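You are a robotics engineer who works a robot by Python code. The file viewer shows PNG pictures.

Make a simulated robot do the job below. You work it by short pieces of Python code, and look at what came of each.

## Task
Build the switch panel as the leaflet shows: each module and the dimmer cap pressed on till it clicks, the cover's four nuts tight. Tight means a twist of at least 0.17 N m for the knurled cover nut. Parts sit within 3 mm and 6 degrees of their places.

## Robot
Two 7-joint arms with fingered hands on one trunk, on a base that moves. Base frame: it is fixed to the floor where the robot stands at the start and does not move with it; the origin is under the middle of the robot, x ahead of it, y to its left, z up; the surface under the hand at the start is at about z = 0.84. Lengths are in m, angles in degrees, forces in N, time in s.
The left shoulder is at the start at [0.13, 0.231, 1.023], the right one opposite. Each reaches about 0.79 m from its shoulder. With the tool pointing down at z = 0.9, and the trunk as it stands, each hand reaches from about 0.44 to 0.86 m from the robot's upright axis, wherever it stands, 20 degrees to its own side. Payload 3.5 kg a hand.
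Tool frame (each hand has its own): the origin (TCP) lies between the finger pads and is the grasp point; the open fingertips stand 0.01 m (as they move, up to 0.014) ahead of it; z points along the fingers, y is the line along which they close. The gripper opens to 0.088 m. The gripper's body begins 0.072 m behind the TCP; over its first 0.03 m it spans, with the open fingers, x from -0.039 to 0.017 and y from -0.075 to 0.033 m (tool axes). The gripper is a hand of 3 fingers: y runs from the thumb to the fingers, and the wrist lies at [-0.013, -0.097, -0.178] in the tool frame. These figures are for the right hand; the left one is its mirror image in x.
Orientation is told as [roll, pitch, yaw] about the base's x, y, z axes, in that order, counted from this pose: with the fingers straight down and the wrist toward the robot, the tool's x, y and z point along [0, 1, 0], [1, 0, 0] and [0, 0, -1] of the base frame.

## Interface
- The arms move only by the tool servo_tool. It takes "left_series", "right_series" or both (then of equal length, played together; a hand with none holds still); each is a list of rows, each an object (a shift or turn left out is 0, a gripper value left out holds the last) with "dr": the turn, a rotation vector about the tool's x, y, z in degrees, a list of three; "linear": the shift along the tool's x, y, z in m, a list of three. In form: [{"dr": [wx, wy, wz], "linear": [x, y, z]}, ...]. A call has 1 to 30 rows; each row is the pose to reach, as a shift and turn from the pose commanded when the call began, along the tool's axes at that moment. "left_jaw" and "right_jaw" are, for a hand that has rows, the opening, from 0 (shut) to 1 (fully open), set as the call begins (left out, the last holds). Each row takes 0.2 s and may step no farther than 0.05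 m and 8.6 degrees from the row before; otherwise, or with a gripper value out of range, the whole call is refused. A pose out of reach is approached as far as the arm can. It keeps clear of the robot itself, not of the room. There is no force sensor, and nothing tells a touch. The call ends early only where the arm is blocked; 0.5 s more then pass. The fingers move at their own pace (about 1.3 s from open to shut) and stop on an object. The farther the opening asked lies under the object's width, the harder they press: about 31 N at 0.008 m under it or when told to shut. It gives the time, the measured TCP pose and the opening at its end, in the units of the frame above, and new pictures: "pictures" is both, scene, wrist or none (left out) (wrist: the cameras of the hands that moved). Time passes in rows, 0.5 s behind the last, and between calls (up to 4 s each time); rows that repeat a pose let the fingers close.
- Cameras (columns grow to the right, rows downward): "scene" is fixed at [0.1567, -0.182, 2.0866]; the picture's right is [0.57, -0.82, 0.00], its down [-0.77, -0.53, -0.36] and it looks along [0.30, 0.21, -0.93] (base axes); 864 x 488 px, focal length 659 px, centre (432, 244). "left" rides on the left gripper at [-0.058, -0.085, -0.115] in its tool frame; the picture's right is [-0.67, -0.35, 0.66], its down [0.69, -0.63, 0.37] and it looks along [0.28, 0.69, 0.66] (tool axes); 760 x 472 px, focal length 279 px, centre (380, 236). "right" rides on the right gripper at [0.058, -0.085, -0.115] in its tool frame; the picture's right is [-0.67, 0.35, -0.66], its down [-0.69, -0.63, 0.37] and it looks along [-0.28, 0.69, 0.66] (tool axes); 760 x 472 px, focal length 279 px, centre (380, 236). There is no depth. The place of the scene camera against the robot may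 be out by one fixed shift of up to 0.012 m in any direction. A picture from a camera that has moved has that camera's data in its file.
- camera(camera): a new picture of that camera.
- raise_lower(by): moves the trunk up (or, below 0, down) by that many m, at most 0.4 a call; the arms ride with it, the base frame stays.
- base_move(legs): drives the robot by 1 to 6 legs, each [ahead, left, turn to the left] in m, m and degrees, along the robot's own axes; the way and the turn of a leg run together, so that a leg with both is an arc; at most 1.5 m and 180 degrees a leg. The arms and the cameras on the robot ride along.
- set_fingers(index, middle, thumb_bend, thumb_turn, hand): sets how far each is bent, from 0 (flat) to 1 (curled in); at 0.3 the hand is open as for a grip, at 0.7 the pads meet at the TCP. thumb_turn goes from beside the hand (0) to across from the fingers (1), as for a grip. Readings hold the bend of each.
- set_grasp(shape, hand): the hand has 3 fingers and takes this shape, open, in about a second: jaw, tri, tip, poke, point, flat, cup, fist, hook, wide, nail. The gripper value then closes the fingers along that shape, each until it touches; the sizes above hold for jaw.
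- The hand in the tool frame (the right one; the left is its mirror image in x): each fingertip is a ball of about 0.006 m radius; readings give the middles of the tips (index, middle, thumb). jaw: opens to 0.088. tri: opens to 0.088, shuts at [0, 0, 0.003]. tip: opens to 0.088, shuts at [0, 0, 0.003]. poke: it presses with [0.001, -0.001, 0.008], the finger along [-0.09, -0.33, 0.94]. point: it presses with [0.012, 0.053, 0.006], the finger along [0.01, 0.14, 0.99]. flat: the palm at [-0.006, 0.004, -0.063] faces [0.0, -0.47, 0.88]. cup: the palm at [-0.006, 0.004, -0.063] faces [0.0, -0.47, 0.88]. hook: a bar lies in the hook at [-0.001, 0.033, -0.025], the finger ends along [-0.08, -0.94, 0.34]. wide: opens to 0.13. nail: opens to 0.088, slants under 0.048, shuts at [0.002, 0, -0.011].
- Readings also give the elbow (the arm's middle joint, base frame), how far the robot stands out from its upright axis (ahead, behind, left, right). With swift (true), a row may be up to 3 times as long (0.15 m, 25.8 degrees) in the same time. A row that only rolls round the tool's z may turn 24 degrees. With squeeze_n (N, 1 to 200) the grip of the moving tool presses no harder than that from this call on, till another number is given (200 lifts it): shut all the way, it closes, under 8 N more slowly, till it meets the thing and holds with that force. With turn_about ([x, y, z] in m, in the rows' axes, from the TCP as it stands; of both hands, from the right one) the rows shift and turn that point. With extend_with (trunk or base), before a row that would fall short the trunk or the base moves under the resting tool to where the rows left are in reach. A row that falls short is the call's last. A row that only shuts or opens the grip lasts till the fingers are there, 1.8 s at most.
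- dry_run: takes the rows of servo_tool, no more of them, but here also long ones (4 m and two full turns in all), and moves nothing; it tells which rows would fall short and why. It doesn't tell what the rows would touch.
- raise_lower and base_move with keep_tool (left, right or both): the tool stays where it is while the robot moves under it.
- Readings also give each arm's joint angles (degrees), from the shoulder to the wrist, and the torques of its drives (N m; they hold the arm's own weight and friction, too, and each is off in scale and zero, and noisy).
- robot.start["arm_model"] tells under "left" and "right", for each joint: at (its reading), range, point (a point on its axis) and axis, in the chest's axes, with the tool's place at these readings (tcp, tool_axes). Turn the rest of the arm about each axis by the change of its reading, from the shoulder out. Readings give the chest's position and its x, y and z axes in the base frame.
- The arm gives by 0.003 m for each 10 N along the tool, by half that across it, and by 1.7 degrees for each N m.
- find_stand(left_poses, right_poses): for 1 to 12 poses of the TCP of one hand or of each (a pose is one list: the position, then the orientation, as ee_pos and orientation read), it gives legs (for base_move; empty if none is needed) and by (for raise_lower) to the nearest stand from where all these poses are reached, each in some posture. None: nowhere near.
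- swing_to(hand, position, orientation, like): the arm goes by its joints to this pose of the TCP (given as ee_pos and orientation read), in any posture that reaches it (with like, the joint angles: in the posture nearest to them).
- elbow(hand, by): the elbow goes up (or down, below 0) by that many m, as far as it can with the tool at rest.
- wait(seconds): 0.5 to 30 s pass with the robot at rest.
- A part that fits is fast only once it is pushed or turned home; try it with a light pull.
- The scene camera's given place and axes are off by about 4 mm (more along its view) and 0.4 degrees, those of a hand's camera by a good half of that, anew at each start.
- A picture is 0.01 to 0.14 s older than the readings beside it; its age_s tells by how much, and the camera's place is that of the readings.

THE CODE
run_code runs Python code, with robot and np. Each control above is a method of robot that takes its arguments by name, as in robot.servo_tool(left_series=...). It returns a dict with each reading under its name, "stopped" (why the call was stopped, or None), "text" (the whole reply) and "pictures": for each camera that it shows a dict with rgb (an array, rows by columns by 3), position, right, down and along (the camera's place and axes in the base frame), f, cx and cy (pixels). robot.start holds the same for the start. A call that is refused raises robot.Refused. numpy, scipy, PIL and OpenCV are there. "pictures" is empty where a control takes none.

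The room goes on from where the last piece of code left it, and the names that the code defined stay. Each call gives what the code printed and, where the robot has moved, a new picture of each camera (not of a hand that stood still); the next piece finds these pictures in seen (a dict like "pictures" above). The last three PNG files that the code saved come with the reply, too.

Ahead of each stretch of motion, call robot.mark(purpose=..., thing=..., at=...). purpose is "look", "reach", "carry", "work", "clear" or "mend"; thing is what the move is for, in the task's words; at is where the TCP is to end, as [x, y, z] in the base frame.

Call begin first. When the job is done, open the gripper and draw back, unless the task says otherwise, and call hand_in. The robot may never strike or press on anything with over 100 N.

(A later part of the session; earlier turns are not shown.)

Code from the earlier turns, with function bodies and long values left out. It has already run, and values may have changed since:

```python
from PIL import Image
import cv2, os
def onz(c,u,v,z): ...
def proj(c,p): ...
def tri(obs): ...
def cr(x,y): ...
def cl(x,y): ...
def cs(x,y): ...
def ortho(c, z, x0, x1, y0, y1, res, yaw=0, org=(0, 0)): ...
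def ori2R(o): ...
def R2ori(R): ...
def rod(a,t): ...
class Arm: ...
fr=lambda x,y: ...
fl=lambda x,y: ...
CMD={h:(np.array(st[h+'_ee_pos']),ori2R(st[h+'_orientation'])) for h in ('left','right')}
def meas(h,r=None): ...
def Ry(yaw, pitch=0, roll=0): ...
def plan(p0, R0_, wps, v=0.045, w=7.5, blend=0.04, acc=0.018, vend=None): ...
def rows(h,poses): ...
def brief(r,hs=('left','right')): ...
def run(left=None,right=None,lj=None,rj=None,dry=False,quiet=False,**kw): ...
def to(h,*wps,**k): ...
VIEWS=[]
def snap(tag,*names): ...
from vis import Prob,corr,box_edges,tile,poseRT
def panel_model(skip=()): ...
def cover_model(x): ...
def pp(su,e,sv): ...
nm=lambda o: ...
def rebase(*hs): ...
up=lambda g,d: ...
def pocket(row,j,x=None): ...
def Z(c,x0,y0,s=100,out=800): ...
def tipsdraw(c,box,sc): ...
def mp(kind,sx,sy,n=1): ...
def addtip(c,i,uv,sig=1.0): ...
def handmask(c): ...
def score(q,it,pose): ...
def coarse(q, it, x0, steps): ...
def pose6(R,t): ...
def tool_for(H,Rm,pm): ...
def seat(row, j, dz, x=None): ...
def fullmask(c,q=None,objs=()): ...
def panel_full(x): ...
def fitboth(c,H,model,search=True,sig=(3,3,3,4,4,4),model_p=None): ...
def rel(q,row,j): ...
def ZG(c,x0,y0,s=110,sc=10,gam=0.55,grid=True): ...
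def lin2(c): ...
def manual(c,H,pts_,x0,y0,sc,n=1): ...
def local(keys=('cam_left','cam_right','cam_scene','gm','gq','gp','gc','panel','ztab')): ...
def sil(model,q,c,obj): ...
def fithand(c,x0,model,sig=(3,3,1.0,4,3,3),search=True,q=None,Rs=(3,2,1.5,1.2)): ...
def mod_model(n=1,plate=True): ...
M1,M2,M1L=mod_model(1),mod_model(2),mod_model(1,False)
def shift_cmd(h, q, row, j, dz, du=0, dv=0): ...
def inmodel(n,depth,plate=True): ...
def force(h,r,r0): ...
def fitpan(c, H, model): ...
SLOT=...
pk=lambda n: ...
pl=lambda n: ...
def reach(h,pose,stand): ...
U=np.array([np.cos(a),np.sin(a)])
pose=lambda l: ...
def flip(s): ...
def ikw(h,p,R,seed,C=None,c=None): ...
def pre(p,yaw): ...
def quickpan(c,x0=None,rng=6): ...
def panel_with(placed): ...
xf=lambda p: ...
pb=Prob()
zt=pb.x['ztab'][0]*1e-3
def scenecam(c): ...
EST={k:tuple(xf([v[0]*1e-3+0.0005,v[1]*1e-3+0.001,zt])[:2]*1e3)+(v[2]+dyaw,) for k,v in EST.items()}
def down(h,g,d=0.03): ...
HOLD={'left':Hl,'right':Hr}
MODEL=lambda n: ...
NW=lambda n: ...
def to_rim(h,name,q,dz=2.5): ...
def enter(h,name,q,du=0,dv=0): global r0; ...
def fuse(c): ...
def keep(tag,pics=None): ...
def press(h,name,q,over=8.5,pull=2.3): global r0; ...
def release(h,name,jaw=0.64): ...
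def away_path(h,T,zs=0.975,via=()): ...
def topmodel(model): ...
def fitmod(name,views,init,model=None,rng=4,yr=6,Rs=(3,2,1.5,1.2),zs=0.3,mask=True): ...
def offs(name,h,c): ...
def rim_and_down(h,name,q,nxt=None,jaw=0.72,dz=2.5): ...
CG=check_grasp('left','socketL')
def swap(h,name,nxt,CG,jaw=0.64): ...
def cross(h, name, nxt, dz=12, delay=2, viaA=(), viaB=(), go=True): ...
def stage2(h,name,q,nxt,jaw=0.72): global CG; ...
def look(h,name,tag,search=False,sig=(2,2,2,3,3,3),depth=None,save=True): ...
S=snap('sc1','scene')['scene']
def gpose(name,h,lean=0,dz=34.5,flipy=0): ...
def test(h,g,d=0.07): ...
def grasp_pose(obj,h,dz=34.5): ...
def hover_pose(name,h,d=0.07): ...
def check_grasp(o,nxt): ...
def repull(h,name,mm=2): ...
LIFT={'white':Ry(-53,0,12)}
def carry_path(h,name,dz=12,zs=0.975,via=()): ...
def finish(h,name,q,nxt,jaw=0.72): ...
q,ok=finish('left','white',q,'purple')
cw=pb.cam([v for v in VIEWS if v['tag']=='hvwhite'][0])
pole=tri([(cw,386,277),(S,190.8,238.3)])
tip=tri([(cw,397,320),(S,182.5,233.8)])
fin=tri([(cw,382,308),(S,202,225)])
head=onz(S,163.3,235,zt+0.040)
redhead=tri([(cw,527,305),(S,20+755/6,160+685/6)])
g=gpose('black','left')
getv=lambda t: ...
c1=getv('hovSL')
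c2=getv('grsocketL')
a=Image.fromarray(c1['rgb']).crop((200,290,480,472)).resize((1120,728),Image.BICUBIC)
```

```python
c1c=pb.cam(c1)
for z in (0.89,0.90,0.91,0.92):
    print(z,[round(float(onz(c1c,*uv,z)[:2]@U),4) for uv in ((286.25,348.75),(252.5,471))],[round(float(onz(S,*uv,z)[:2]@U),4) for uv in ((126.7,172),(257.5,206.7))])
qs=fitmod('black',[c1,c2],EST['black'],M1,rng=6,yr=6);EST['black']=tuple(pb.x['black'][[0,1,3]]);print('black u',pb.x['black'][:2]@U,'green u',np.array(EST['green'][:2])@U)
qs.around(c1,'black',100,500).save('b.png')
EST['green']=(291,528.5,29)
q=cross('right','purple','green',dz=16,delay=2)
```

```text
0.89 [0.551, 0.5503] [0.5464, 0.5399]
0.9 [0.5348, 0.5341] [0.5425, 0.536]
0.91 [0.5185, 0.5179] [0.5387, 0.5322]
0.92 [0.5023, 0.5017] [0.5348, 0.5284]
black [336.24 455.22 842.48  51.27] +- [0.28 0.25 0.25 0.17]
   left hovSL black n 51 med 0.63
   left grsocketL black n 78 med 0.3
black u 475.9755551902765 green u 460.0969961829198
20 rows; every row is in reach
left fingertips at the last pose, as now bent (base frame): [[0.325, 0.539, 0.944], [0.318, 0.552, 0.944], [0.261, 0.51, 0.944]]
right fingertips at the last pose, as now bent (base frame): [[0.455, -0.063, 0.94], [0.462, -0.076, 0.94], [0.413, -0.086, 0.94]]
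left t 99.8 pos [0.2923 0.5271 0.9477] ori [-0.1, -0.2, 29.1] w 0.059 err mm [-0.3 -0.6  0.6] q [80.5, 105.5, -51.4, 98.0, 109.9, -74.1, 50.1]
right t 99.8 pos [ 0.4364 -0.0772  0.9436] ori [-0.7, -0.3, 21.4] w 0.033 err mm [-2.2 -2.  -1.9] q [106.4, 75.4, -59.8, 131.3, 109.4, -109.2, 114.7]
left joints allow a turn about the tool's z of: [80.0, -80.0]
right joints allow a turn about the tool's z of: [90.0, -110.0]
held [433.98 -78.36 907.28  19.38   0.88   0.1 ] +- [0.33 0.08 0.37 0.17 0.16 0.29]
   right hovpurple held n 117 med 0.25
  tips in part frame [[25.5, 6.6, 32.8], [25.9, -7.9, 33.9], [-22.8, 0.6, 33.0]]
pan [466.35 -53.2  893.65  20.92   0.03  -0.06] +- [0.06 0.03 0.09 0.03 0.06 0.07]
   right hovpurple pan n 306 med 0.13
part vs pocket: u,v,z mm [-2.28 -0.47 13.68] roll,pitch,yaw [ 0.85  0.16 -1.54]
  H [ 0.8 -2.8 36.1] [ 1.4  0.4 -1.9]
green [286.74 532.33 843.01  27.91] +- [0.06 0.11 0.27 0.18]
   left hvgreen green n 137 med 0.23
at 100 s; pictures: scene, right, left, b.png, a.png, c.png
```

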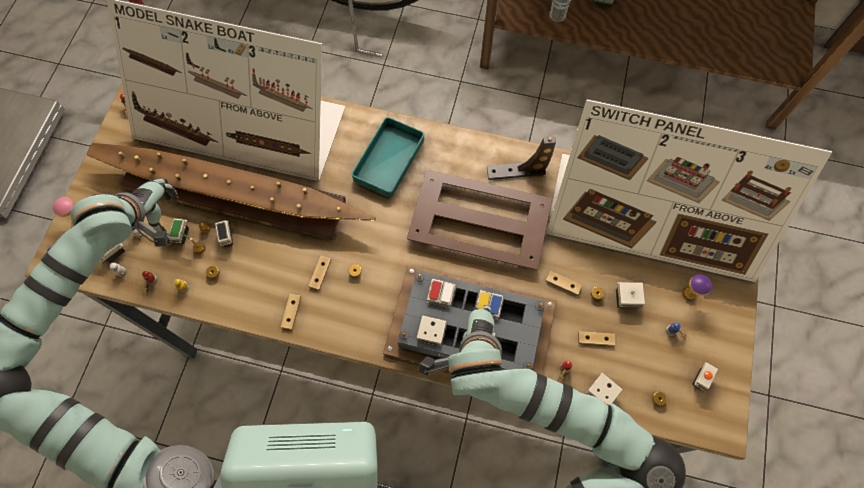

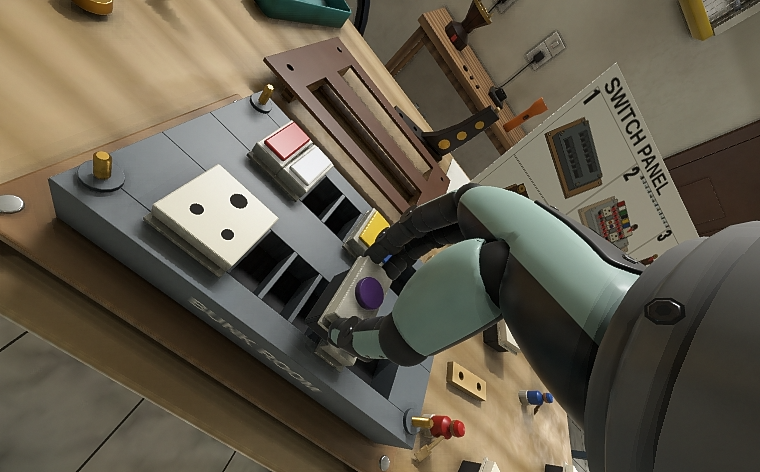

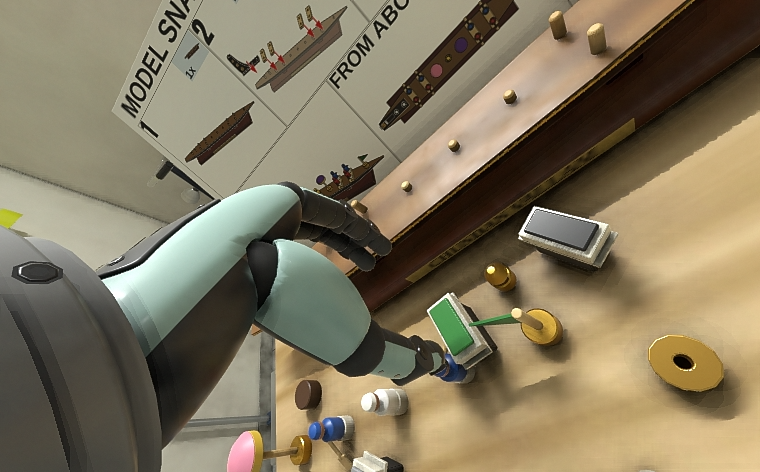

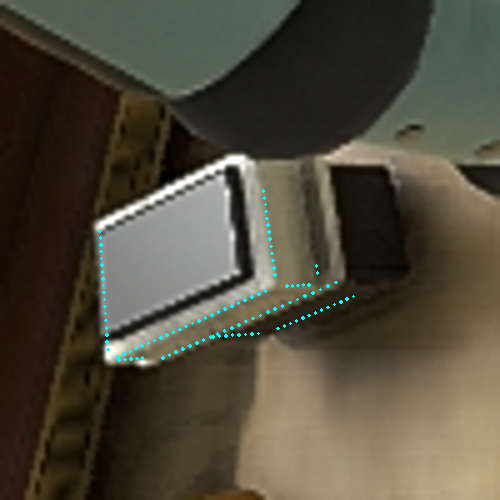

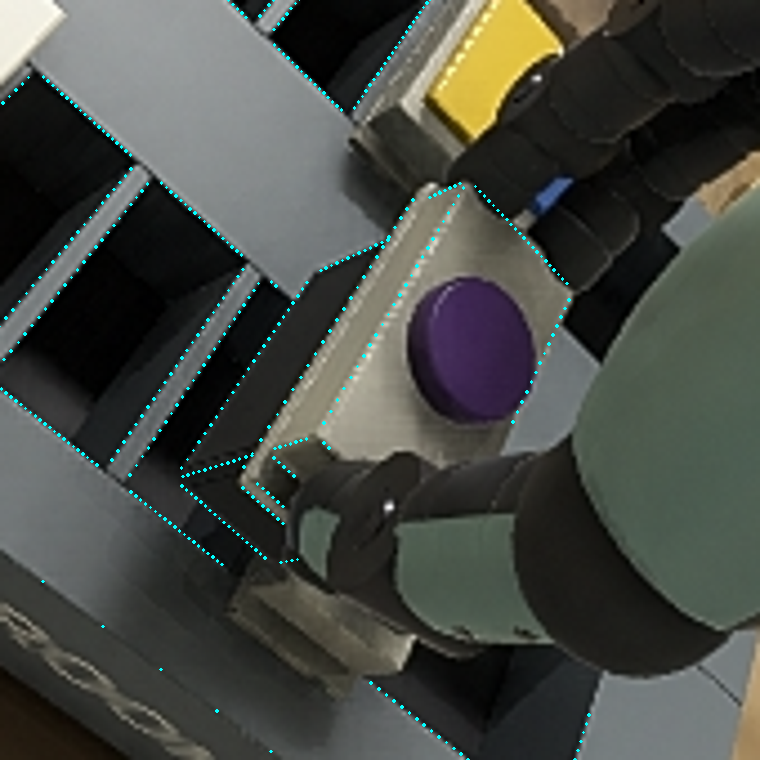

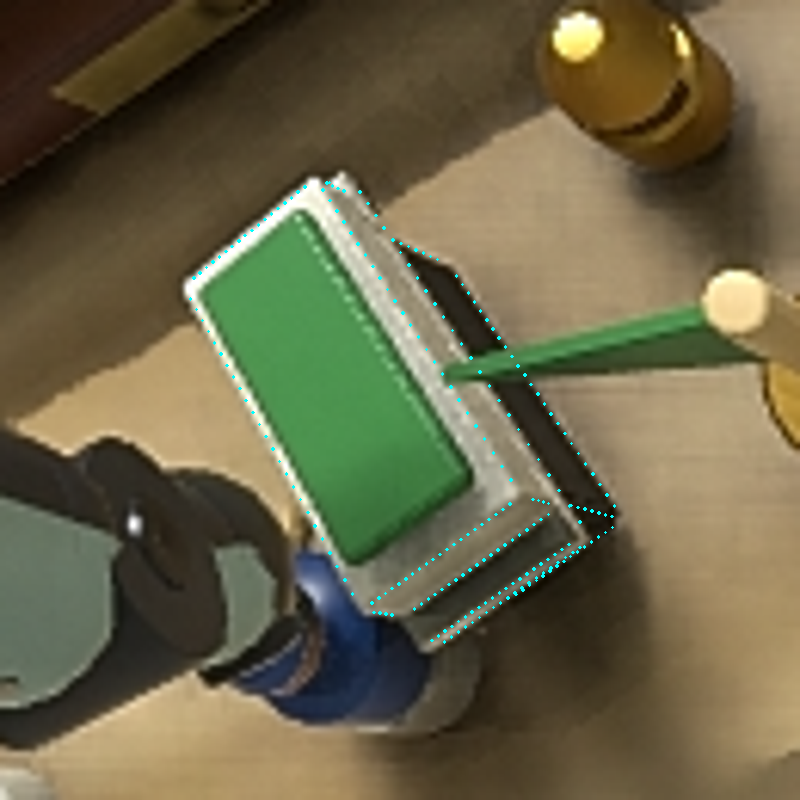

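```python
cg=pb.cam(getv('hvgreen'));Rg,tg=poseRT(pb.x['green'])
u0,v0=proj(cg,pb.world('green',[0,0,20])).astype(int)-65;f=lambda x,y:(u0+x*130/800,v0+y*130/800)
tip=tri([(cw,395.5,320),(cg,*f(440,377))]);pole=tri([(cw,384.5,276.2),(cg,*f(735,300))])
print(tip,pole);print('tip in green frame',Rg.T@(tip[0]-tg)*1e3,'pole',Rg.T@(pole[0]-tg)*1e3)
print('figure',Rg.T@(onz(cw,448,357,zt+0.008)-tg)*1e3, Rg.T@(onz(cg,*f(415,675),zt+0.006)-tg)*1e3)
qs=fitmod('black',[getv('hvgreen')],EST['black'],M1,rng=6,yr=6);EST['black']=tuple(pb.x['black'][[0,1,3]])
```

```text
(array([0.2846, 0.5171, 0.8853]), [array([-0.1,  0.1]), array([0.2, 0.1])]) (array([0.2856, 0.4833, 0.8971]), [array([-0.3,  0.4]), array([0.7, 0.3])])
tip in green frame [ -9.0159 -12.4305  42.3067] pole [-23.909  -42.7753  54.1189]
figure [-17.2809  22.101    7.624 ] [-20.7197  21.4234   5.624 ]
black [334.94 454.32 843.37  51.37] +- [0.1  0.03 0.24 0.16]
   left hvgreen black n 151 med 0.31
at 100 s; pictures: none, as the robot has not moved
```

```python
q,ok=finish('right','purple',q,'green',jaw=0.7)
```

```text
left t 101.3 pos [0.2886 0.532  0.877 ] ori [-0.1, 0.0, 28.0] w 0.0641 err mm [ 0.3  0.5 -0.1] q [71.9, 106.1, -55.2, 101.1, 102.0, -59.1, 47.6]
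right t 101.3 pos [ 0.4382 -0.0761  0.932 ] ori [-1.9, -0.4, 23.1] w 0.0325 err mm [-2.  -2.7 -2.3] q [104.8, 74.5, -60.1, 131.5, 107.0, -108.5, 112.8]
left joints allow a turn about the tool's z of: [90.0, -90.0]
right joints allow a turn about the tool's z of: [90.0, -120.0]
green [287.3  532.58 841.19  27.69] +- [0.07 0.13 0.21 0.14]
   left grgreen green n 139 med 0.17
green to go, tool mm [0.3 0.2 0.7] yaw -0.4
held [435.97 -78.67 895.94  23.01  -0.85   0.02] +- [0.27 0.09 0.32 0.19 0.19 0.26]
   right rimpurple held n 114 med 0.22
  tips in part frame [[25.9, 5.6, 31.0], [26.7, -7.5, 32.5], [-22.3, 1.2, 33.2]]
pan [466.07 -53.7  892.95  21.    -0.01  -0.  ] +- [0.05 0.03 0.08 0.03 0.05 0.06]
   right rimpurple pan n 297 med 0.12
part vs pocket: u,v,z mm [-0.13 -1.05  2.99] roll,pitch,yaw [-0.84  0.03  2.01]
  H [-0.3 -2.9 35.6] [ 1.   0.2 -0.1]
right t 102.6 pos [ 0.4375 -0.0753  0.9234] ori [-0.8, -0.6, 21.2] w 0.0324 err mm [-2.7 -2.3 -2.4] q [103.9, 74.4, -60.9, 132.3, 105.2, -108.2, 115.8]
right joints allow a turn about the tool's z of: [90.0, -120.0]
force by hand N [ 0.2  0.5 -0.6] dtau [ 0.22 -0.29 -0.31  0.33 -0.13 -0.06  0.03]
pan [466.28 -53.52 892.84  20.9   -0.05  -0.  ] +- [0.06 0.03 0.08 0.03 0.05 0.06]
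   right inpurple pan n 265 med 0.13
part vs pocket: u,v,z mm [ 0.03  0.08 -5.9 ] roll,pitch,yaw [ 0.21 -0.19  0.  ]
right t 103.9 pos [ 0.4373 -0.0745  0.904 ] ori [-0.8, -0.5, 21.2] w 0.0326 err mm [-3.  -1.6  4.4] q [100.9, 73.7, -61.8, 132.8, 101.1, -106.8, 115.9]
right joints allow a turn about the tool's z of: [40.0, -120.0]
force by hand N [ -1.2  -1.3 -15.4] dtau [-7.56 -0.27 -4.41  2.41  1.46  0.55 -0.17]
pan [465.64 -53.65 893.54  21.03   0.08   0.14] +- [0.05 0.03 0.07 0.03 0.04 0.05]
   right prpurple pan n 255 med 0.16
part vs pocket: u,v,z mm [  0.77   0.16 -24.85] roll,pitch,yaw [-0.01 -0.29 -0.05]
right t 105.1 pos [ 0.4385 -0.0739  0.9068] ori [-0.8, 0.0, 21.3] w 0.0322 err mm [-1.8 -1.  -5.1] q [101.9, 73.8, -61.8, 132.8, 102.6, -107.2, 116.1]
right joints allow a turn about the tool's z of: [90.0, -120.0]
force by hand N [-0.7 -1.1  8.6] dtau [ 3.58  1.48  2.32 -0.4  -0.66 -0.2   0.07]
pan [466.15 -52.45 892.66  20.99   0.05  -0.02] +- [0.06 0.03 0.07 0.03 0.04 0.06]
   right pupurple pan n 257 med 0.14
part vs pocket: u,v,z mm [  0.31   0.08 -22.2 ] roll,pitch,yaw [0.19 0.29 0.11]
held: True
left t 107.5 pos [0.29   0.5321 0.8765] ori [-0.1, -0.1, 28.0] w 0.0308 err mm [ 1.7  0.6 -0.6] q [72.0, 106.1, -55.1, 101.1, 102.0, -59.1, 47.6]
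right t 107.5 pos [ 0.4376 -0.0756  0.9089] ori [-0.8, -0.1, 21.2] w 0.0583 err mm [-2.7 -2.7 -3. ] q [102.2, 73.8, -61.8, 132.6, 102.8, -107.4, 116.0]
left joints allow a turn about the tool's z of: [90.0, -90.0]
right joints allow a turn about the tool's z of: [90.0, -120.0]
[[-0.0054, 0.0201, 0.0041], [0.0088, 0.02, 0.0042], [-0.0001, -0.0287, 0.0034]]
held [285.22 529.22 841.91  28.76  -2.12   0.34] +- [0.17 0.19 0.26 0.16 0.14 0.27]
   left clgreen held n 121 med 0.15
  tips in part frame [[25.1, -6.6, 31.0], [25.1, 7.6, 31.4], [-23.7, -0.7, 31.6]]
  H [-0.2 -5.3 35.2]
at 108 s; pictures: scene, right, left, a.png, b.png, c.png
```

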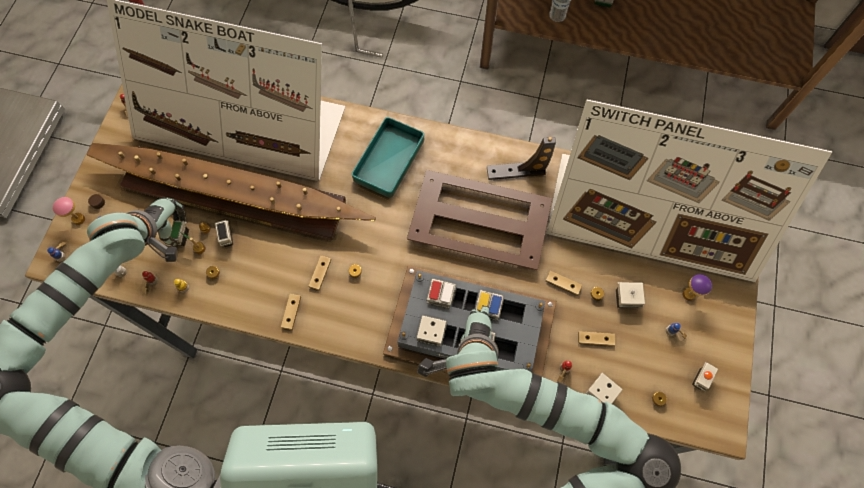

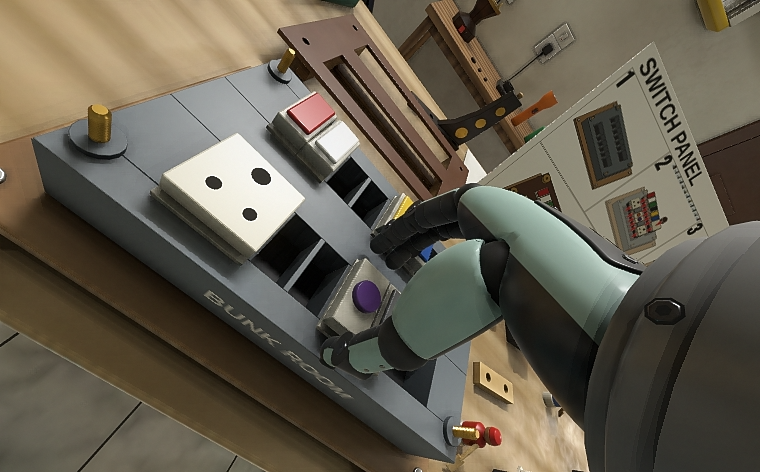

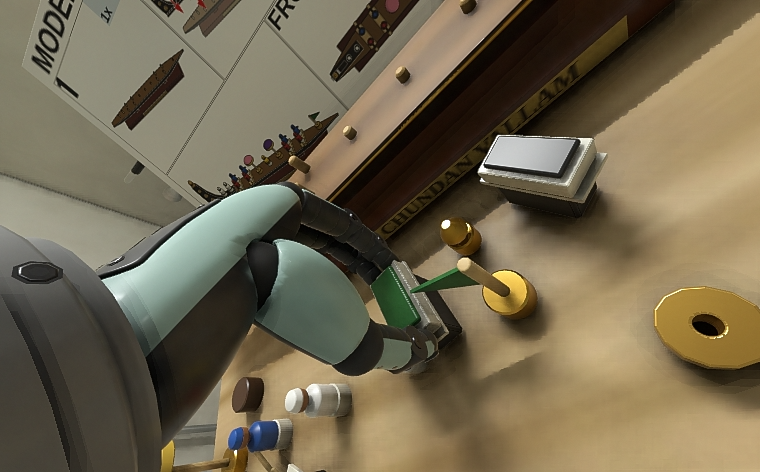

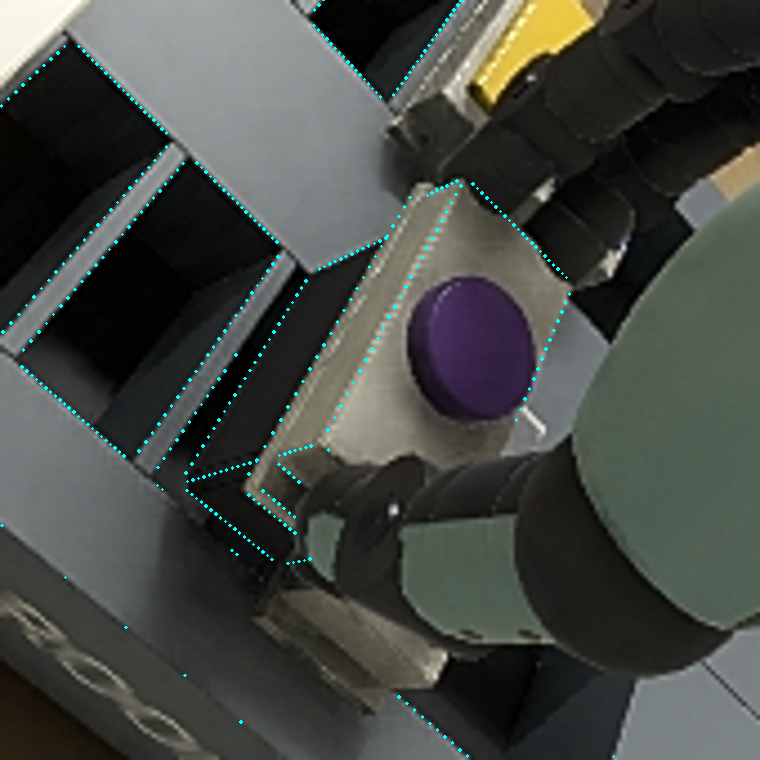

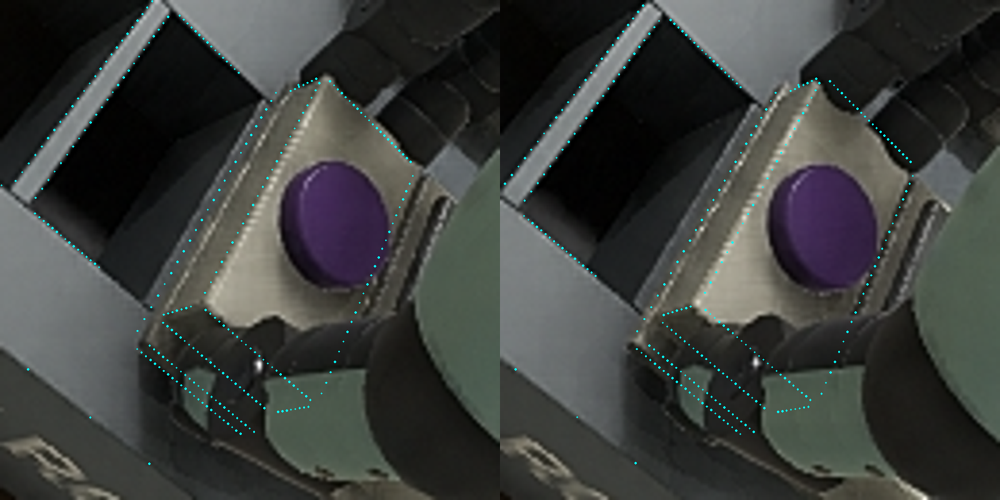

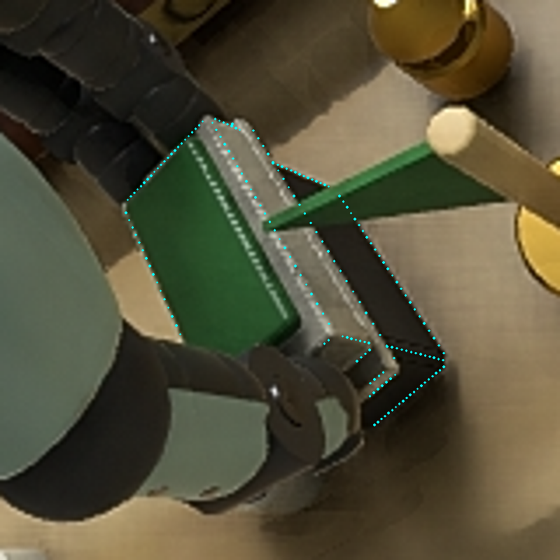

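```python
PRE={'green':[(CMD['left'][1][:,0]*0.0012+[0,0,0.008])]}
def carry_path(h,name,dz=12,zs=0.975,via=()):
    T=tool_for(HOLD[h],*seat(*SLOT[name],dz));p0,R0_=CMD[h]
    mid=T[0].copy();mid[2]=max(zs,T[0][2]+0.035)
    pre_=[(p0+d,None) for d in PRE.get(name,[])];p1=pre_[-1][0] if pre_ else p0
    return to(h,*pre_,(np.r_[p1[:2],zs-0.005],LIFT.get(name)),*via,(mid,T[1]),T,v=0.048,acc=0.012,vend=0.008,blend=0.035,w=8)
def cross2(*a,**k):
    q=cross(*a,**k)
    for f_ in ('a.png','c.png'): Image.open(f_).resize((600,600)).save(f_)
    return q
q=cross2('left','green','orange',dz=16,delay=0)
```

```text
20 rows; every row is in reach
left fingertips at the last pose, as now bent (base frame): [[0.512, -0.005, 0.94], [0.507, 0.008, 0.941], [0.464, -0.017, 0.941]]
right fingertips at the last pose, as now bent (base frame): [[0.669, -0.449, 0.944], [0.669, -0.463, 0.945], [0.6, -0.457, 0.945]]
left t 112.5 pos [ 0.493  -0.0075  0.9443] ori [2.1, -0.3, 19.9] w 0.0308 err mm [-1.2 -0.8 -0.5] q [122.0, 22.3, -71.5, 79.6, 102.2, -112.7, 117.9]
right t 112.5 pos [ 0.6346 -0.4554  0.9473] ori [-0.1, 0.0, 2.1] w 0.0583 err mm [-1.1  0.9  0.2] q [78.9, 110.4, -58.0, 84.3, 114.8, -68.4, 37.9]
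left joints allow a turn about the tool's z of: [120.0, -30.0]
right joints allow a turn about the tool's z of: [100.0, -70.0]
held [485.73  -8.59 910.54  21.45   0.2    0.82] +- [0.15 0.16 0.27 0.13 0.12 0.2 ]
   left hovgreen held n 127 med 0.17
  tips in part frame [[25.3, -5.8, 31.7], [25.1, 7.6, 31.3], [-23.0, -0.2, 30.5]]
pan [467.17 -52.42 893.15  20.81  -0.24  -0.11] +- [0.03 0.02 0.07 0.02 0.06 0.07]
   left hovgreen pan n 369 med 0.2
part vs pocket: u,v,z mm [-3.97 -0.14 17.48] roll,pitch,yaw [0.45 0.93 0.64]
  H [-0.3 -6.3 34.3] [-1.9  1.   1.6]
orange [ 634.48 -457.77  842.96    2.62] +- [0.1  0.08 0.24 0.17]
   right hvorange orange n 136 med 0.15
at 113 s; pictures: scene, right, left, a.png, c.png
```

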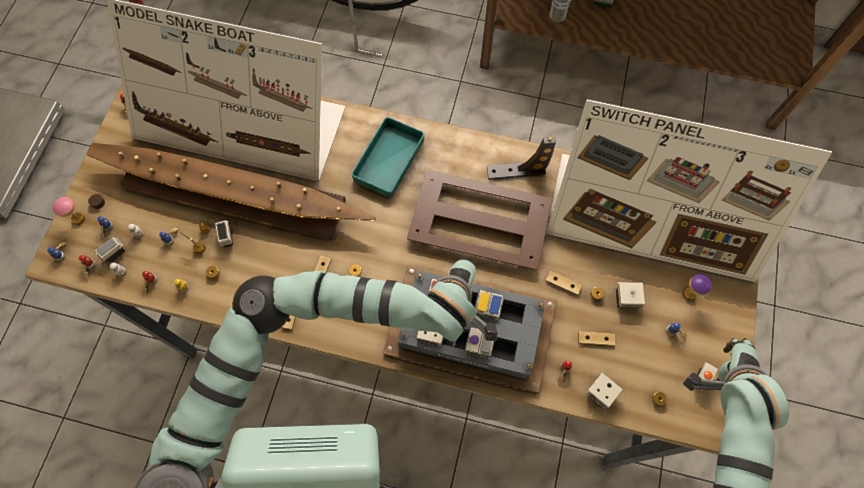

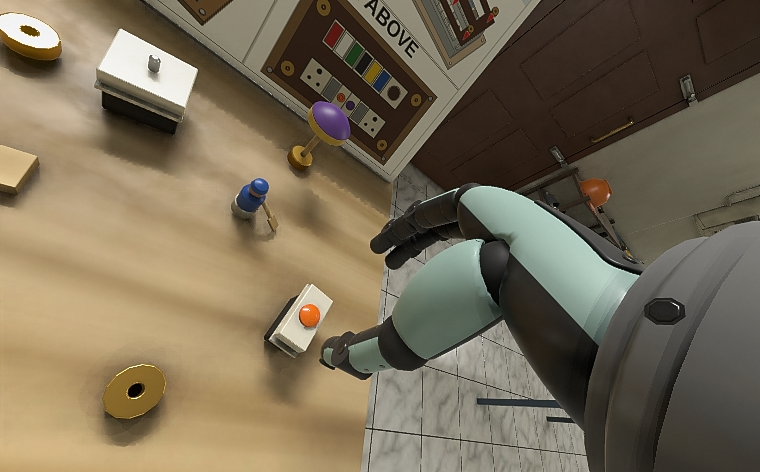

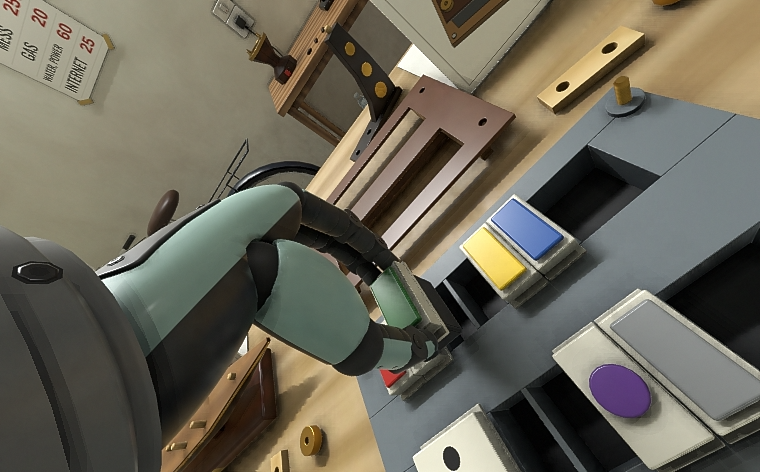

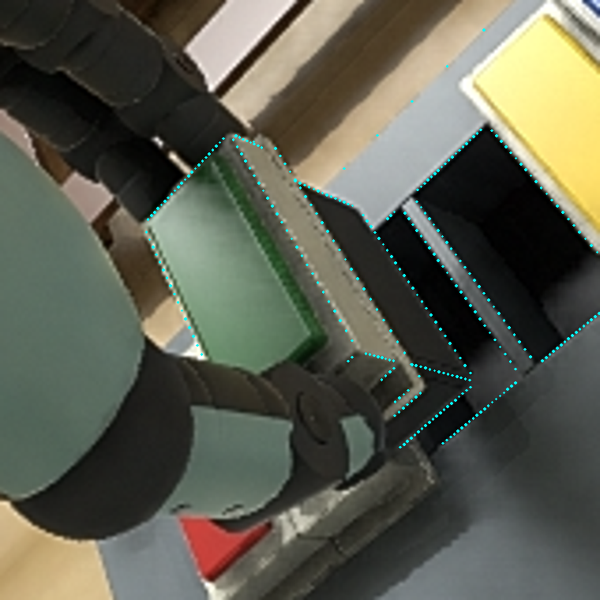

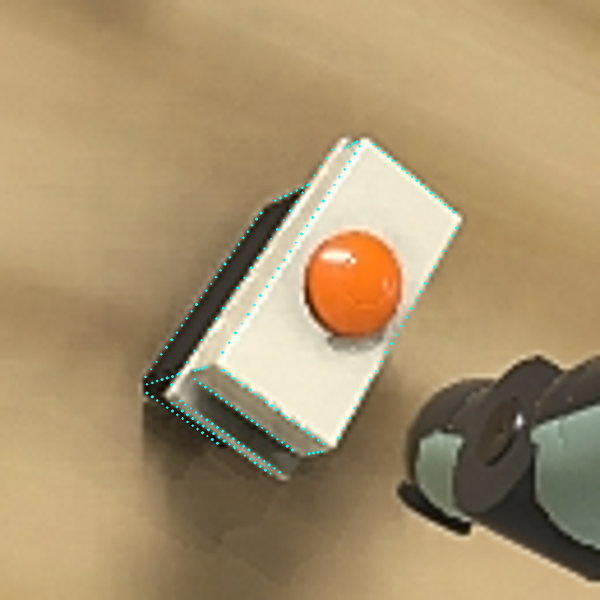

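```python
_fullmask=fullmask
def fullmask(c,q=None,objs=()):
    m=_fullmask(c,q,objs).astype(np.uint8);m2=np.zeros_like(m);cc=pb.cam(c)
    for b_ in panel_full(pb.x)[1]:
        W=pb.world('panel',[[x,y,z] for x in b_[0] for y in b_[1] for z in b_[2]])
        if ((W-cc['position'])@cc['along']).min()<0.02: continue
        cv2.fillConvexPoly(m2,cv2.convexHull(np.clip(proj(cc,W),-2000,2000).astype(np.int32)),1)
    return (m|cv2.dilate(m2,np.ones((11,11),np.uint8)))>0
q,H,d,e=look('left','green','hovgreen2');HOLD['left']=H
q,ok=finish('left','green',q,'orange');Image.open('a.png').resize((560,560)).save('a.png')
```

```text
held [485.7   -8.63 910.6   21.47   0.21   0.84] +- [0.15 0.16 0.27 0.13 0.12 0.2 ]
   left hovgreen2 held n 127 med 0.17
  tips in part frame [[25.3, -5.8, 31.7], [25.1, 7.7, 31.2], [-22.9, -0.2, 30.5]]
pan [467.16 -52.73 893.71  20.94   0.09   0.19] +- [0.03 0.04 0.08 0.02 0.05 0.09]
   left hovgreen2 pan n 253 med 0.17
part vs pocket: u,v,z mm [-3.9   0.15 16.94] roll,pitch,yaw [0.11 0.66 0.53]
  H [-0.3 -6.3 34.3] [-1.9  1.1  1.6]
left t 114.0 pos [ 0.4948 -0.0069  0.9297] ori [1.9, -0.7, 19.4] w 0.0307 err mm [-2.7 -1.3 -0.7] q [119.8, 22.1, -71.0, 80.4, 99.1, -112.0, 117.7]
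right t 114.0 pos [ 0.6366 -0.4561  0.8782] ori [0.1, 0.1, 2.6] w 0.0652 err mm [1.2 0.1 1.1] q [71.7, 109.9, -62.6, 87.7, 109.4, -53.8, 36.4]
left joints allow a turn about the tool's z of: [120.0, -30.0]
right joints allow a turn about the tool's z of: [100.0, -80.0]
orange [ 634.78 -458.67  843.      2.63] +- [0.13 0.1  0.23 0.14]
   right grorange orange n 150 med 0.12
orange to go, tool mm [-1.1 -1.   0.5] yaw 0.1
held [489.29  -7.87 895.8   20.96  -0.09   0.37] +- [0.17 0.16 0.26 0.14 0.12 0.22]
   left rimgreen held n 123 med 0.15
  tips in part frame [[25.3, -5.7, 31.7], [25.1, 7.7, 31.3], [-23.0, -0.3, 30.5]]
pan [467.4  -52.95 893.26  21.     0.04   0.11] +- [0.03 0.04 0.08 0.02 0.05 0.09]
   left rimgreen pan n 215 med 0.22
part vs pocket: u,v,z mm [-0.33 -0.19  2.59] roll,pitch,yaw [-0.12  0.26 -0.04]
  H [-0.3 -6.3 34.3] [-1.9  1.1  1.5]
left t 115.1 pos [ 0.4939 -0.0071  0.9221] ori [2.0, -1.2, 19.4] w 0.0307 err mm [-3.7 -1.7 -0.2] q [119.1, 22.0, -71.6, 81.1, 97.9, -111.5, 118.1]
left joints allow a turn about the tool's z of: [120.0, -40.0]
force by hand N [ 1.8  0.9 -1.2] dtau [-0.7   0.13 -0.49 -0.68 -0.24 -0.23 -0.04]
pan [466.46 -52.91 893.26  21.     0.06  -0.03] +- [0.03 0.04 0.08 0.02 0.05 0.09]
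   left ingreen pan n 212 med 0.2
part vs pocket: u,v,z mm [-0.24  0.16 -5.08] roll,pitch,yaw [ 0.05 -0.08 -0.06]
left t 116.8 pos [ 0.4943 -0.0059  0.9043] ori [1.9, -1.2, 19.6] w 0.0315 err mm [-3.6 -0.5  9. ] q [116.9, 21.6, -72.5, 81.6, 95.2, -109.8, 118.3]
left joints allow a turn about the tool's z of: [120.0, -40.0]
force by hand N [  1.1   1.6 -25. ] dtau [-11.37  -3.35  -8.77   1.17   1.82   0.34  -0.15]
pan [467.12 -52.81 894.06  20.89   0.1    0.04] +- [0.03 0.04 0.07 0.03 0.04 0.07]
   left prgreen pan n 181 med 0.21
part vs pocket: u,v,z mm [  0.08   0.25 -24.03] roll,pitch,yaw [-0.12 -0.21  0.08]
left t 117.9 pos [ 0.4942 -0.0068  0.9051] ori [1.9, -0.7, 19.8] w 0.0311 err mm [-3.7 -1.4 -2.5] q [117.6, 21.8, -72.5, 81.8, 96.5, -110.6, 119.0]
left joints allow a turn about the tool's z of: [120.0, -40.0]
force by hand N [-3.   0.7  7.8] dtau [ 3.76  1.67  1.93  0.57 -0.38 -0.28  0.04]
pan [467.58 -53.39 893.69  20.97   0.08   0.02] +- [0.03 0.04 0.07 0.02 0.04 0.07]
   left pugreen pan n 183 med 0.16
part vs pocket: u,v,z mm [ -0.19   0.68 -22.08] roll,pitch,yaw [0.02 0.22 0.31]
held: True
left t 119.5 pos [ 0.4963 -0.0052  0.9064] ori [2.0, -0.9, 19.6] w 0.0583 err mm [-1.6  0.2 -1.2] q [117.7, 21.6, -72.5, 81.6, 96.3, -110.5, 118.8]
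right t 119.5 pos [ 0.6366 -0.4572  0.878 ] ori [0.1, 0.1, 2.6] w 0.0402 err mm [2.2 0.1 1.3] q [71.7, 110.1, -62.6, 87.6, 109.6, -53.7, 36.0]
left joints allow a turn about the tool's z of: [120.0, -40.0]
right joints allow a turn about the tool's z of: [100.0, -80.0]
[[0.0047, 0.0222, 0.0039], [-0.0097, 0.0247, 0.0041], [0.0001, -0.0312, 0.003]]
held [ 630.9  -458.35  842.9     0.64   -0.08   -0.06] +- [0.21 0.1  0.25 0.14 0.14 0.2 ]
   right clorange held n 130 med 0.11
  tips in part frame [[27.8, 6.5, 30.8], [30.8, -7.8, 30.6], [-25.4, 0.1, 31.9]]
  H [-0.8 -5.7 34.8]
at 119 s; pictures: scene, right, left, b.png, c.png, a.png
```

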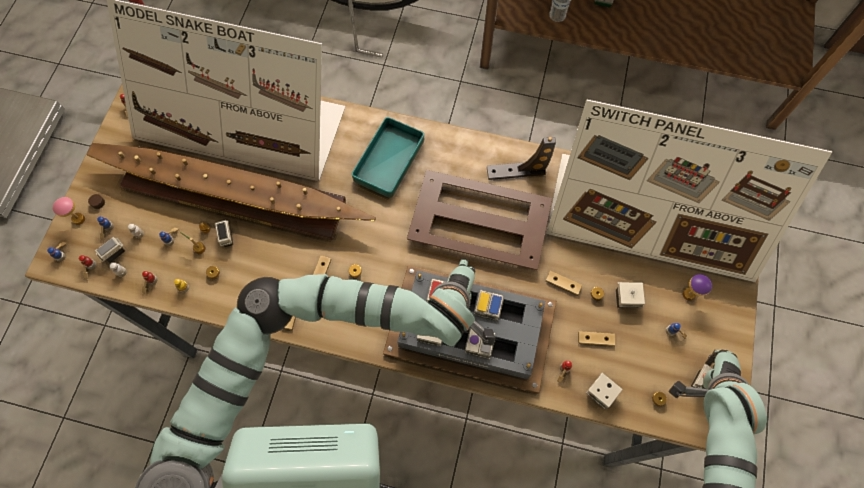

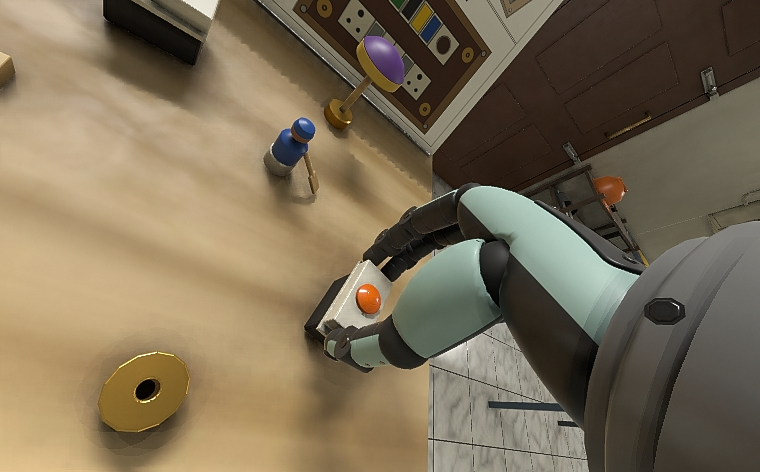

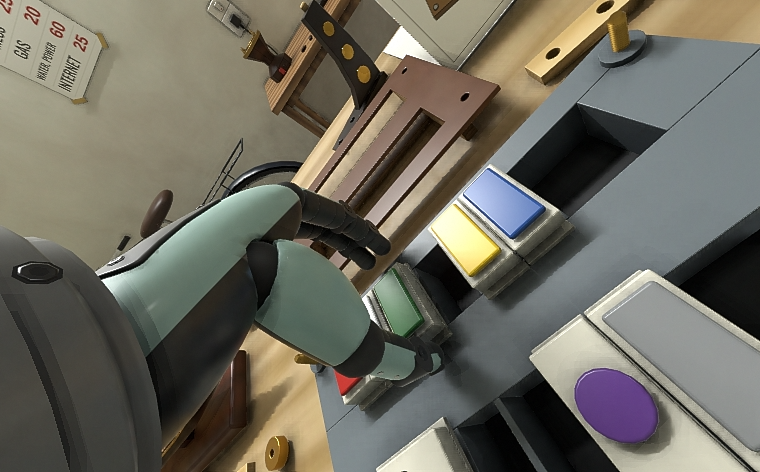

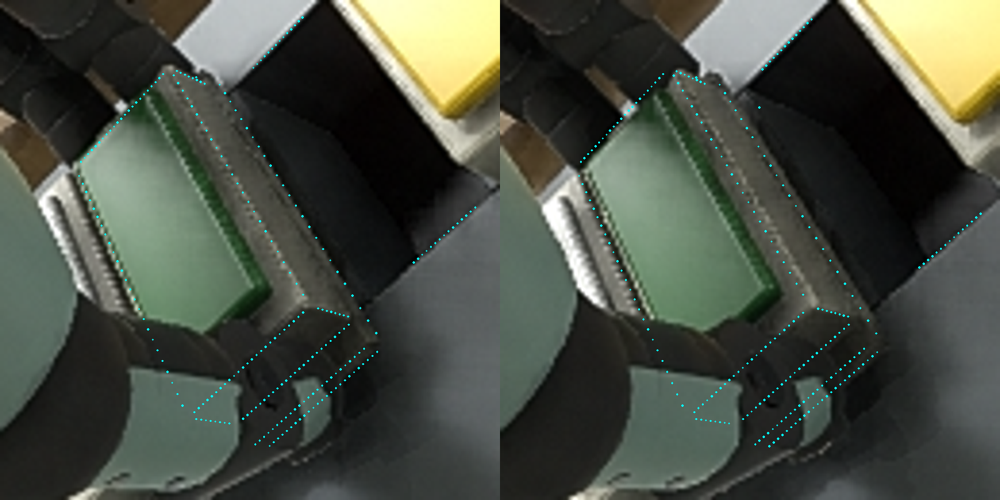

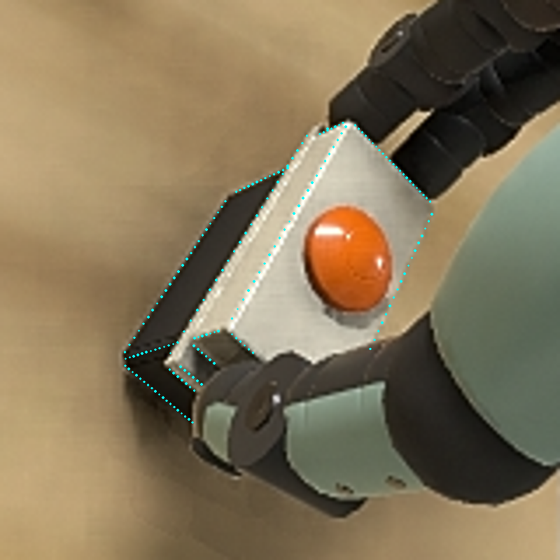

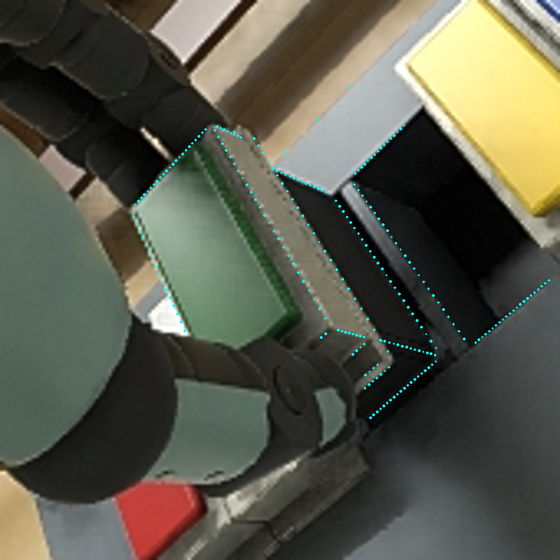

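```python
q=cross2('right','orange','black',dz=16,delay=3)
```

```text
20 rows; every row is in reach
left fingertips at the last pose, as now bent (base frame): [[0.36, 0.476, 0.944], [0.349, 0.485, 0.944], [0.313, 0.426, 0.945]]
right fingertips at the last pose, as now bent (base frame): [[0.449, -0.04, 0.939], [0.456, -0.053, 0.939], [0.402, -0.065, 0.94]]
left t 124.7 pos [0.3362 0.4524 0.9479] ori [0.0, 0.0, 51.2] w 0.0581 err mm [-0.5 -1.8  0.8] q [99.0, 92.4, -63.9, 106.6, 102.3, -101.5, 101.6]
right t 124.7 pos [ 0.4313 -0.0544  0.9436] ori [0.1, 0.2, 23.2] w 0.0315 err mm [-2.1 -2.  -0.8] q [105.9, 70.1, -58.7, 129.1, 109.4, -111.3, 116.1]
left joints allow a turn about the tool's z of: [120.0, -50.0]
right joints allow a turn about the tool's z of: [90.0, -120.0]
held [425.25 -55.76 909.09  21.66   1.73   0.89] +- [0.27 0.08 0.32 0.16 0.18 0.25]
   right hovorange held n 118 med 0.22
  tips in part frame [[26.5, 6.5, 32.3], [26.9, -7.7, 31.8], [-22.1, -0.3, 31.2]]
pan [466.71 -53.68 892.84  21.06   0.01  -0.08] +- [0.07 0.04 0.11 0.03 0.06 0.13]
   right hovorange pan n 146 med 0.12
part vs pocket: u,v,z mm [-2.49  1.48 16.3 ] roll,pitch,yaw [1.72 0.96 0.6 ]
  H [ 0.8 -5.8 34.7] [ 1.6  0.6 -1.6]
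black [335.83 452.47 843.12  51.11] +- [0.04 0.11 0.24 0.17]
   left hvblack black n 135 med 0.18
at 125 s; pictures: scene, right, left, a.png, c.png
```

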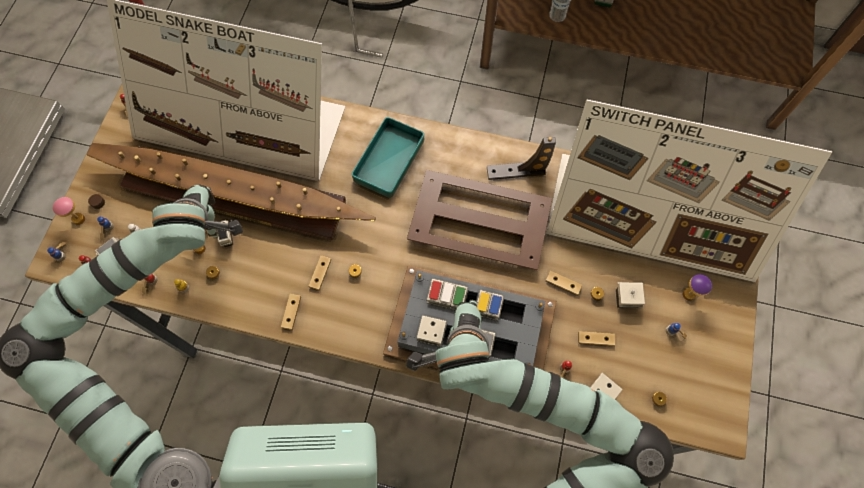

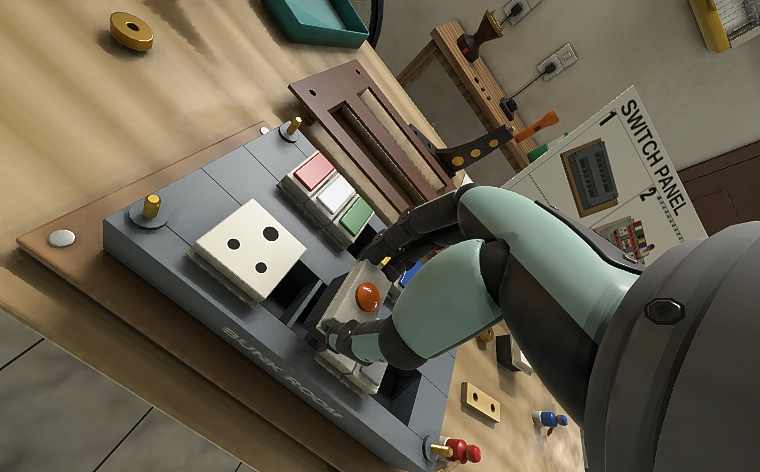

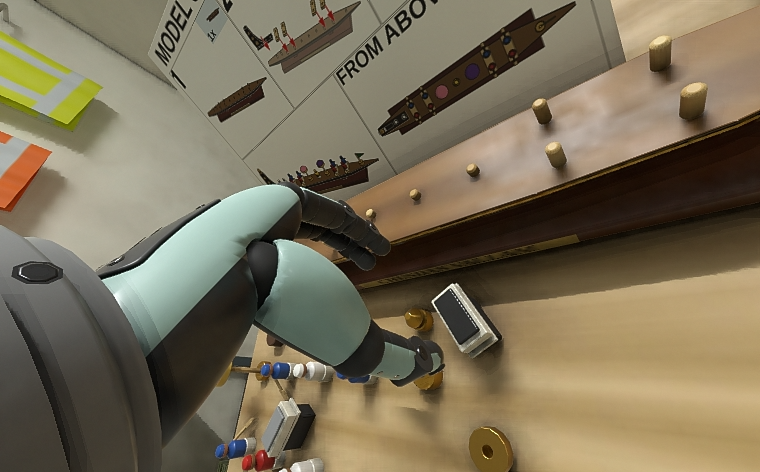

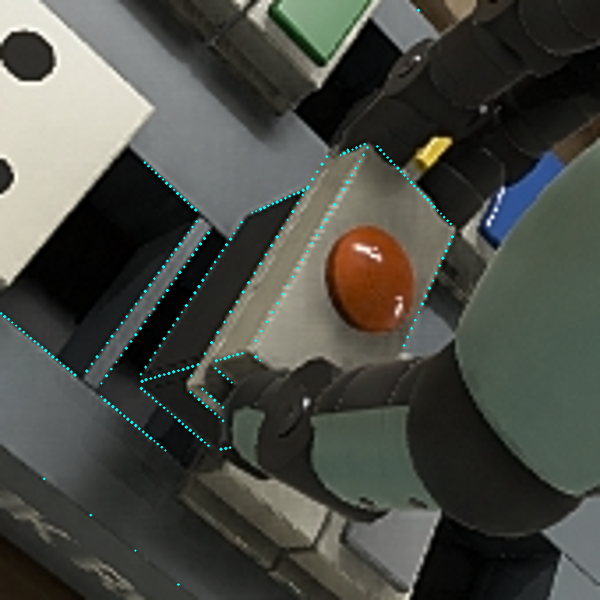

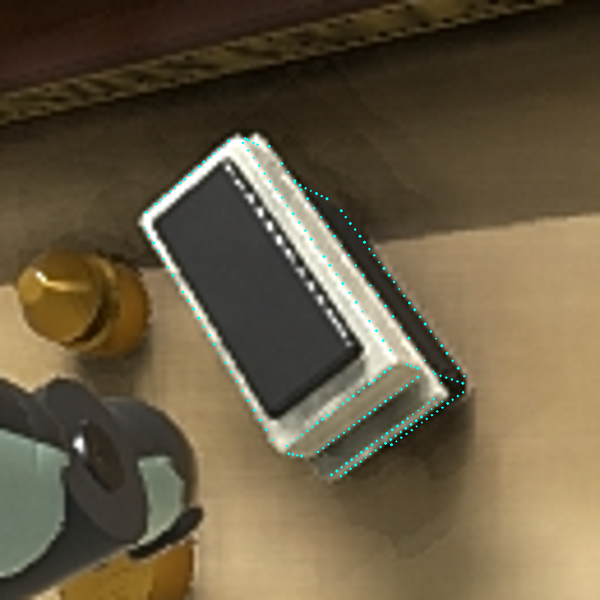

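```python
q,ok=finish('right','orange',q,'black',jaw=0.69);Image.open('a.png').resize((560,560)).save('a.png')
```

```text
left t 126.5 pos [0.3373 0.452  0.8778] ori [0.1, 0.1, 51.2] w 0.0623 err mm [-0.3 -0.3  0.7] q [90.2, 91.7, -65.9, 110.0, 91.5, -91.6, 103.8]
right t 126.5 pos [ 0.4324 -0.0535  0.9299] ori [-1.6, -1.0, 22.8] w 0.0315 err mm [-3.  -1.4 -0.8] q [105.0, 69.1, -60.7, 130.4, 106.2, -112.2, 118.1]
left joints allow a turn about the tool's z of: [130.0, -50.0]
right joints allow a turn about the tool's z of: [90.0, -120.0]
black [336.9  455.05 841.62  51.14] +- [0.03 0.14 0.19 0.13]
   left grblack black n 156 med 0.14
black to go, tool mm [0.2 2.6 1.5] yaw -0.1
held [427.48 -55.6  894.75  21.2   -0.02  -0.25] +- [0.26 0.08 0.28 0.17 0.17 0.25]
   right rimorange held n 114 med 0.18
  tips in part frame [[26.6, 6.3, 32.3], [27.0, -7.9, 31.7], [-22.0, -0.3, 30.9]]
pan [466.28 -52.88 893.05  20.91   0.05  -0.14] +- [0.06 0.05 0.1  0.03 0.06 0.12]
   right rimorange pan n 119 med 0.1
part vs pocket: u,v,z mm [-0.28 -0.17  1.78] roll,pitch,yaw [-0.07 -0.11  0.28]
  H [ 0.9 -6.  34.5] [ 1.5  0.8 -1.4]
right t 127.7 pos [ 0.4317 -0.0533  0.9219] ori [-1.8, -1.0, 22.4] w 0.0318 err mm [-4.  -1.4 -1.5] q [104.3, 68.7, -61.4, 130.7, 105.0, -112.1, 119.1]
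right joints allow a turn about the tool's z of: [90.0, -120.0]
force by hand N [0.6 0.3 0. ] dtau [ 0.98 -0.51 -0.54 -0.25 -0.13 -0.21  0.  ]
pan [465.91 -52.94 893.34  21.02  -0.02  -0.12] +- [0.06 0.12 0.1  0.05 0.12 0.12]
   right inorange pan n 102 med 0.15
part vs pocket: u,v,z mm [-0.34  0.4  -5.87] roll,pitch,yaw [-0.13 -0.   -0.24]
right t 129.1 pos [ 0.433  -0.0527  0.9035] ori [-1.6, -1.1, 22.2] w 0.0317 err mm [-3.2 -0.5  6.3] q [101.3, 68.1, -62.2, 131.3, 100.7, -110.7, 119.1]
right joints allow a turn about the tool's z of: [90.0, -130.0]
force by hand N [ -0.3  -0.8 -15.7] dtau [-7.92 -0.75 -4.25  1.38  1.57  0.66 -0.1 ]
pan [466.67 -53.52 892.55  20.96   0.1   -0.08] +- [0.06 0.15 0.1  0.06 0.14 0.14]
   right prorange pan n 90 med 0.14
part vs pocket: u,v,z mm [  0.28   0.54 -23.96] roll,pitch,yaw [-0.12 -0.18 -0.31]
right t 130.1 pos [ 0.4326 -0.053   0.9062] ori [-1.5, -0.6, 22.2] w 0.0317 err mm [-3.6 -0.8 -3.3] q [102.2, 68.4, -62.2, 131.4, 102.1, -111.0, 119.3]
right joints allow a turn about the tool's z of: [90.0, -120.0]
force by hand N [ 1.1 -1.5  5.9] dtau [ 2.03  1.68  1.79 -0.46 -0.75 -0.48 -0.03]
pan [465.91 -53.24 893.71  21.06  -0.04  -0.  ] +- [0.06 0.15 0.09 0.06 0.13 0.14]
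   right puorange pan n 95 med 0.16
part vs pocket: u,v,z mm [  0.23  -0.03 -22.08] roll,pitch,yaw [-0.1   0.26 -0.29]
held: True
left t 131.8 pos [0.3366 0.4544 0.8756] ori [0.1, 0.0, 51.2] w 0.0364 err mm [-2.5 -0.  -0.1] q [90.0, 91.5, -65.9, 109.6, 91.2, -91.3, 103.5]
right t 131.8 pos [ 0.4332 -0.053   0.9079] ori [-1.6, -0.9, 22.3] w 0.0585 err mm [-3.  -0.8 -1.6] q [102.3, 68.5, -62.1, 131.3, 102.1, -111.1, 119.1]
left joints allow a turn about the tool's z of: [130.0, -50.0]
right joints allow a turn about the tool's z of: [90.0, -120.0]
[[-0.0047, 0.0221, 0.003], [0.0098, 0.0227, 0.0033], [-0.0003, -0.0269, 0.0015]]
held [333.88 452.73 841.54  52.81   0.1    1.16] +- [0.1  0.22 0.23 0.15 0.13 0.25]
   left clblack held n 122 med 0.15
  tips in part frame [[24.3, -7.0, 32.2], [25.4, 7.5, 32.0], [-24.5, -1.2, 32.7]]
  H [ 1.6 -3.1 34.7]
at 132 s; pictures: scene, right, left, b.png, c.png, a.png
```

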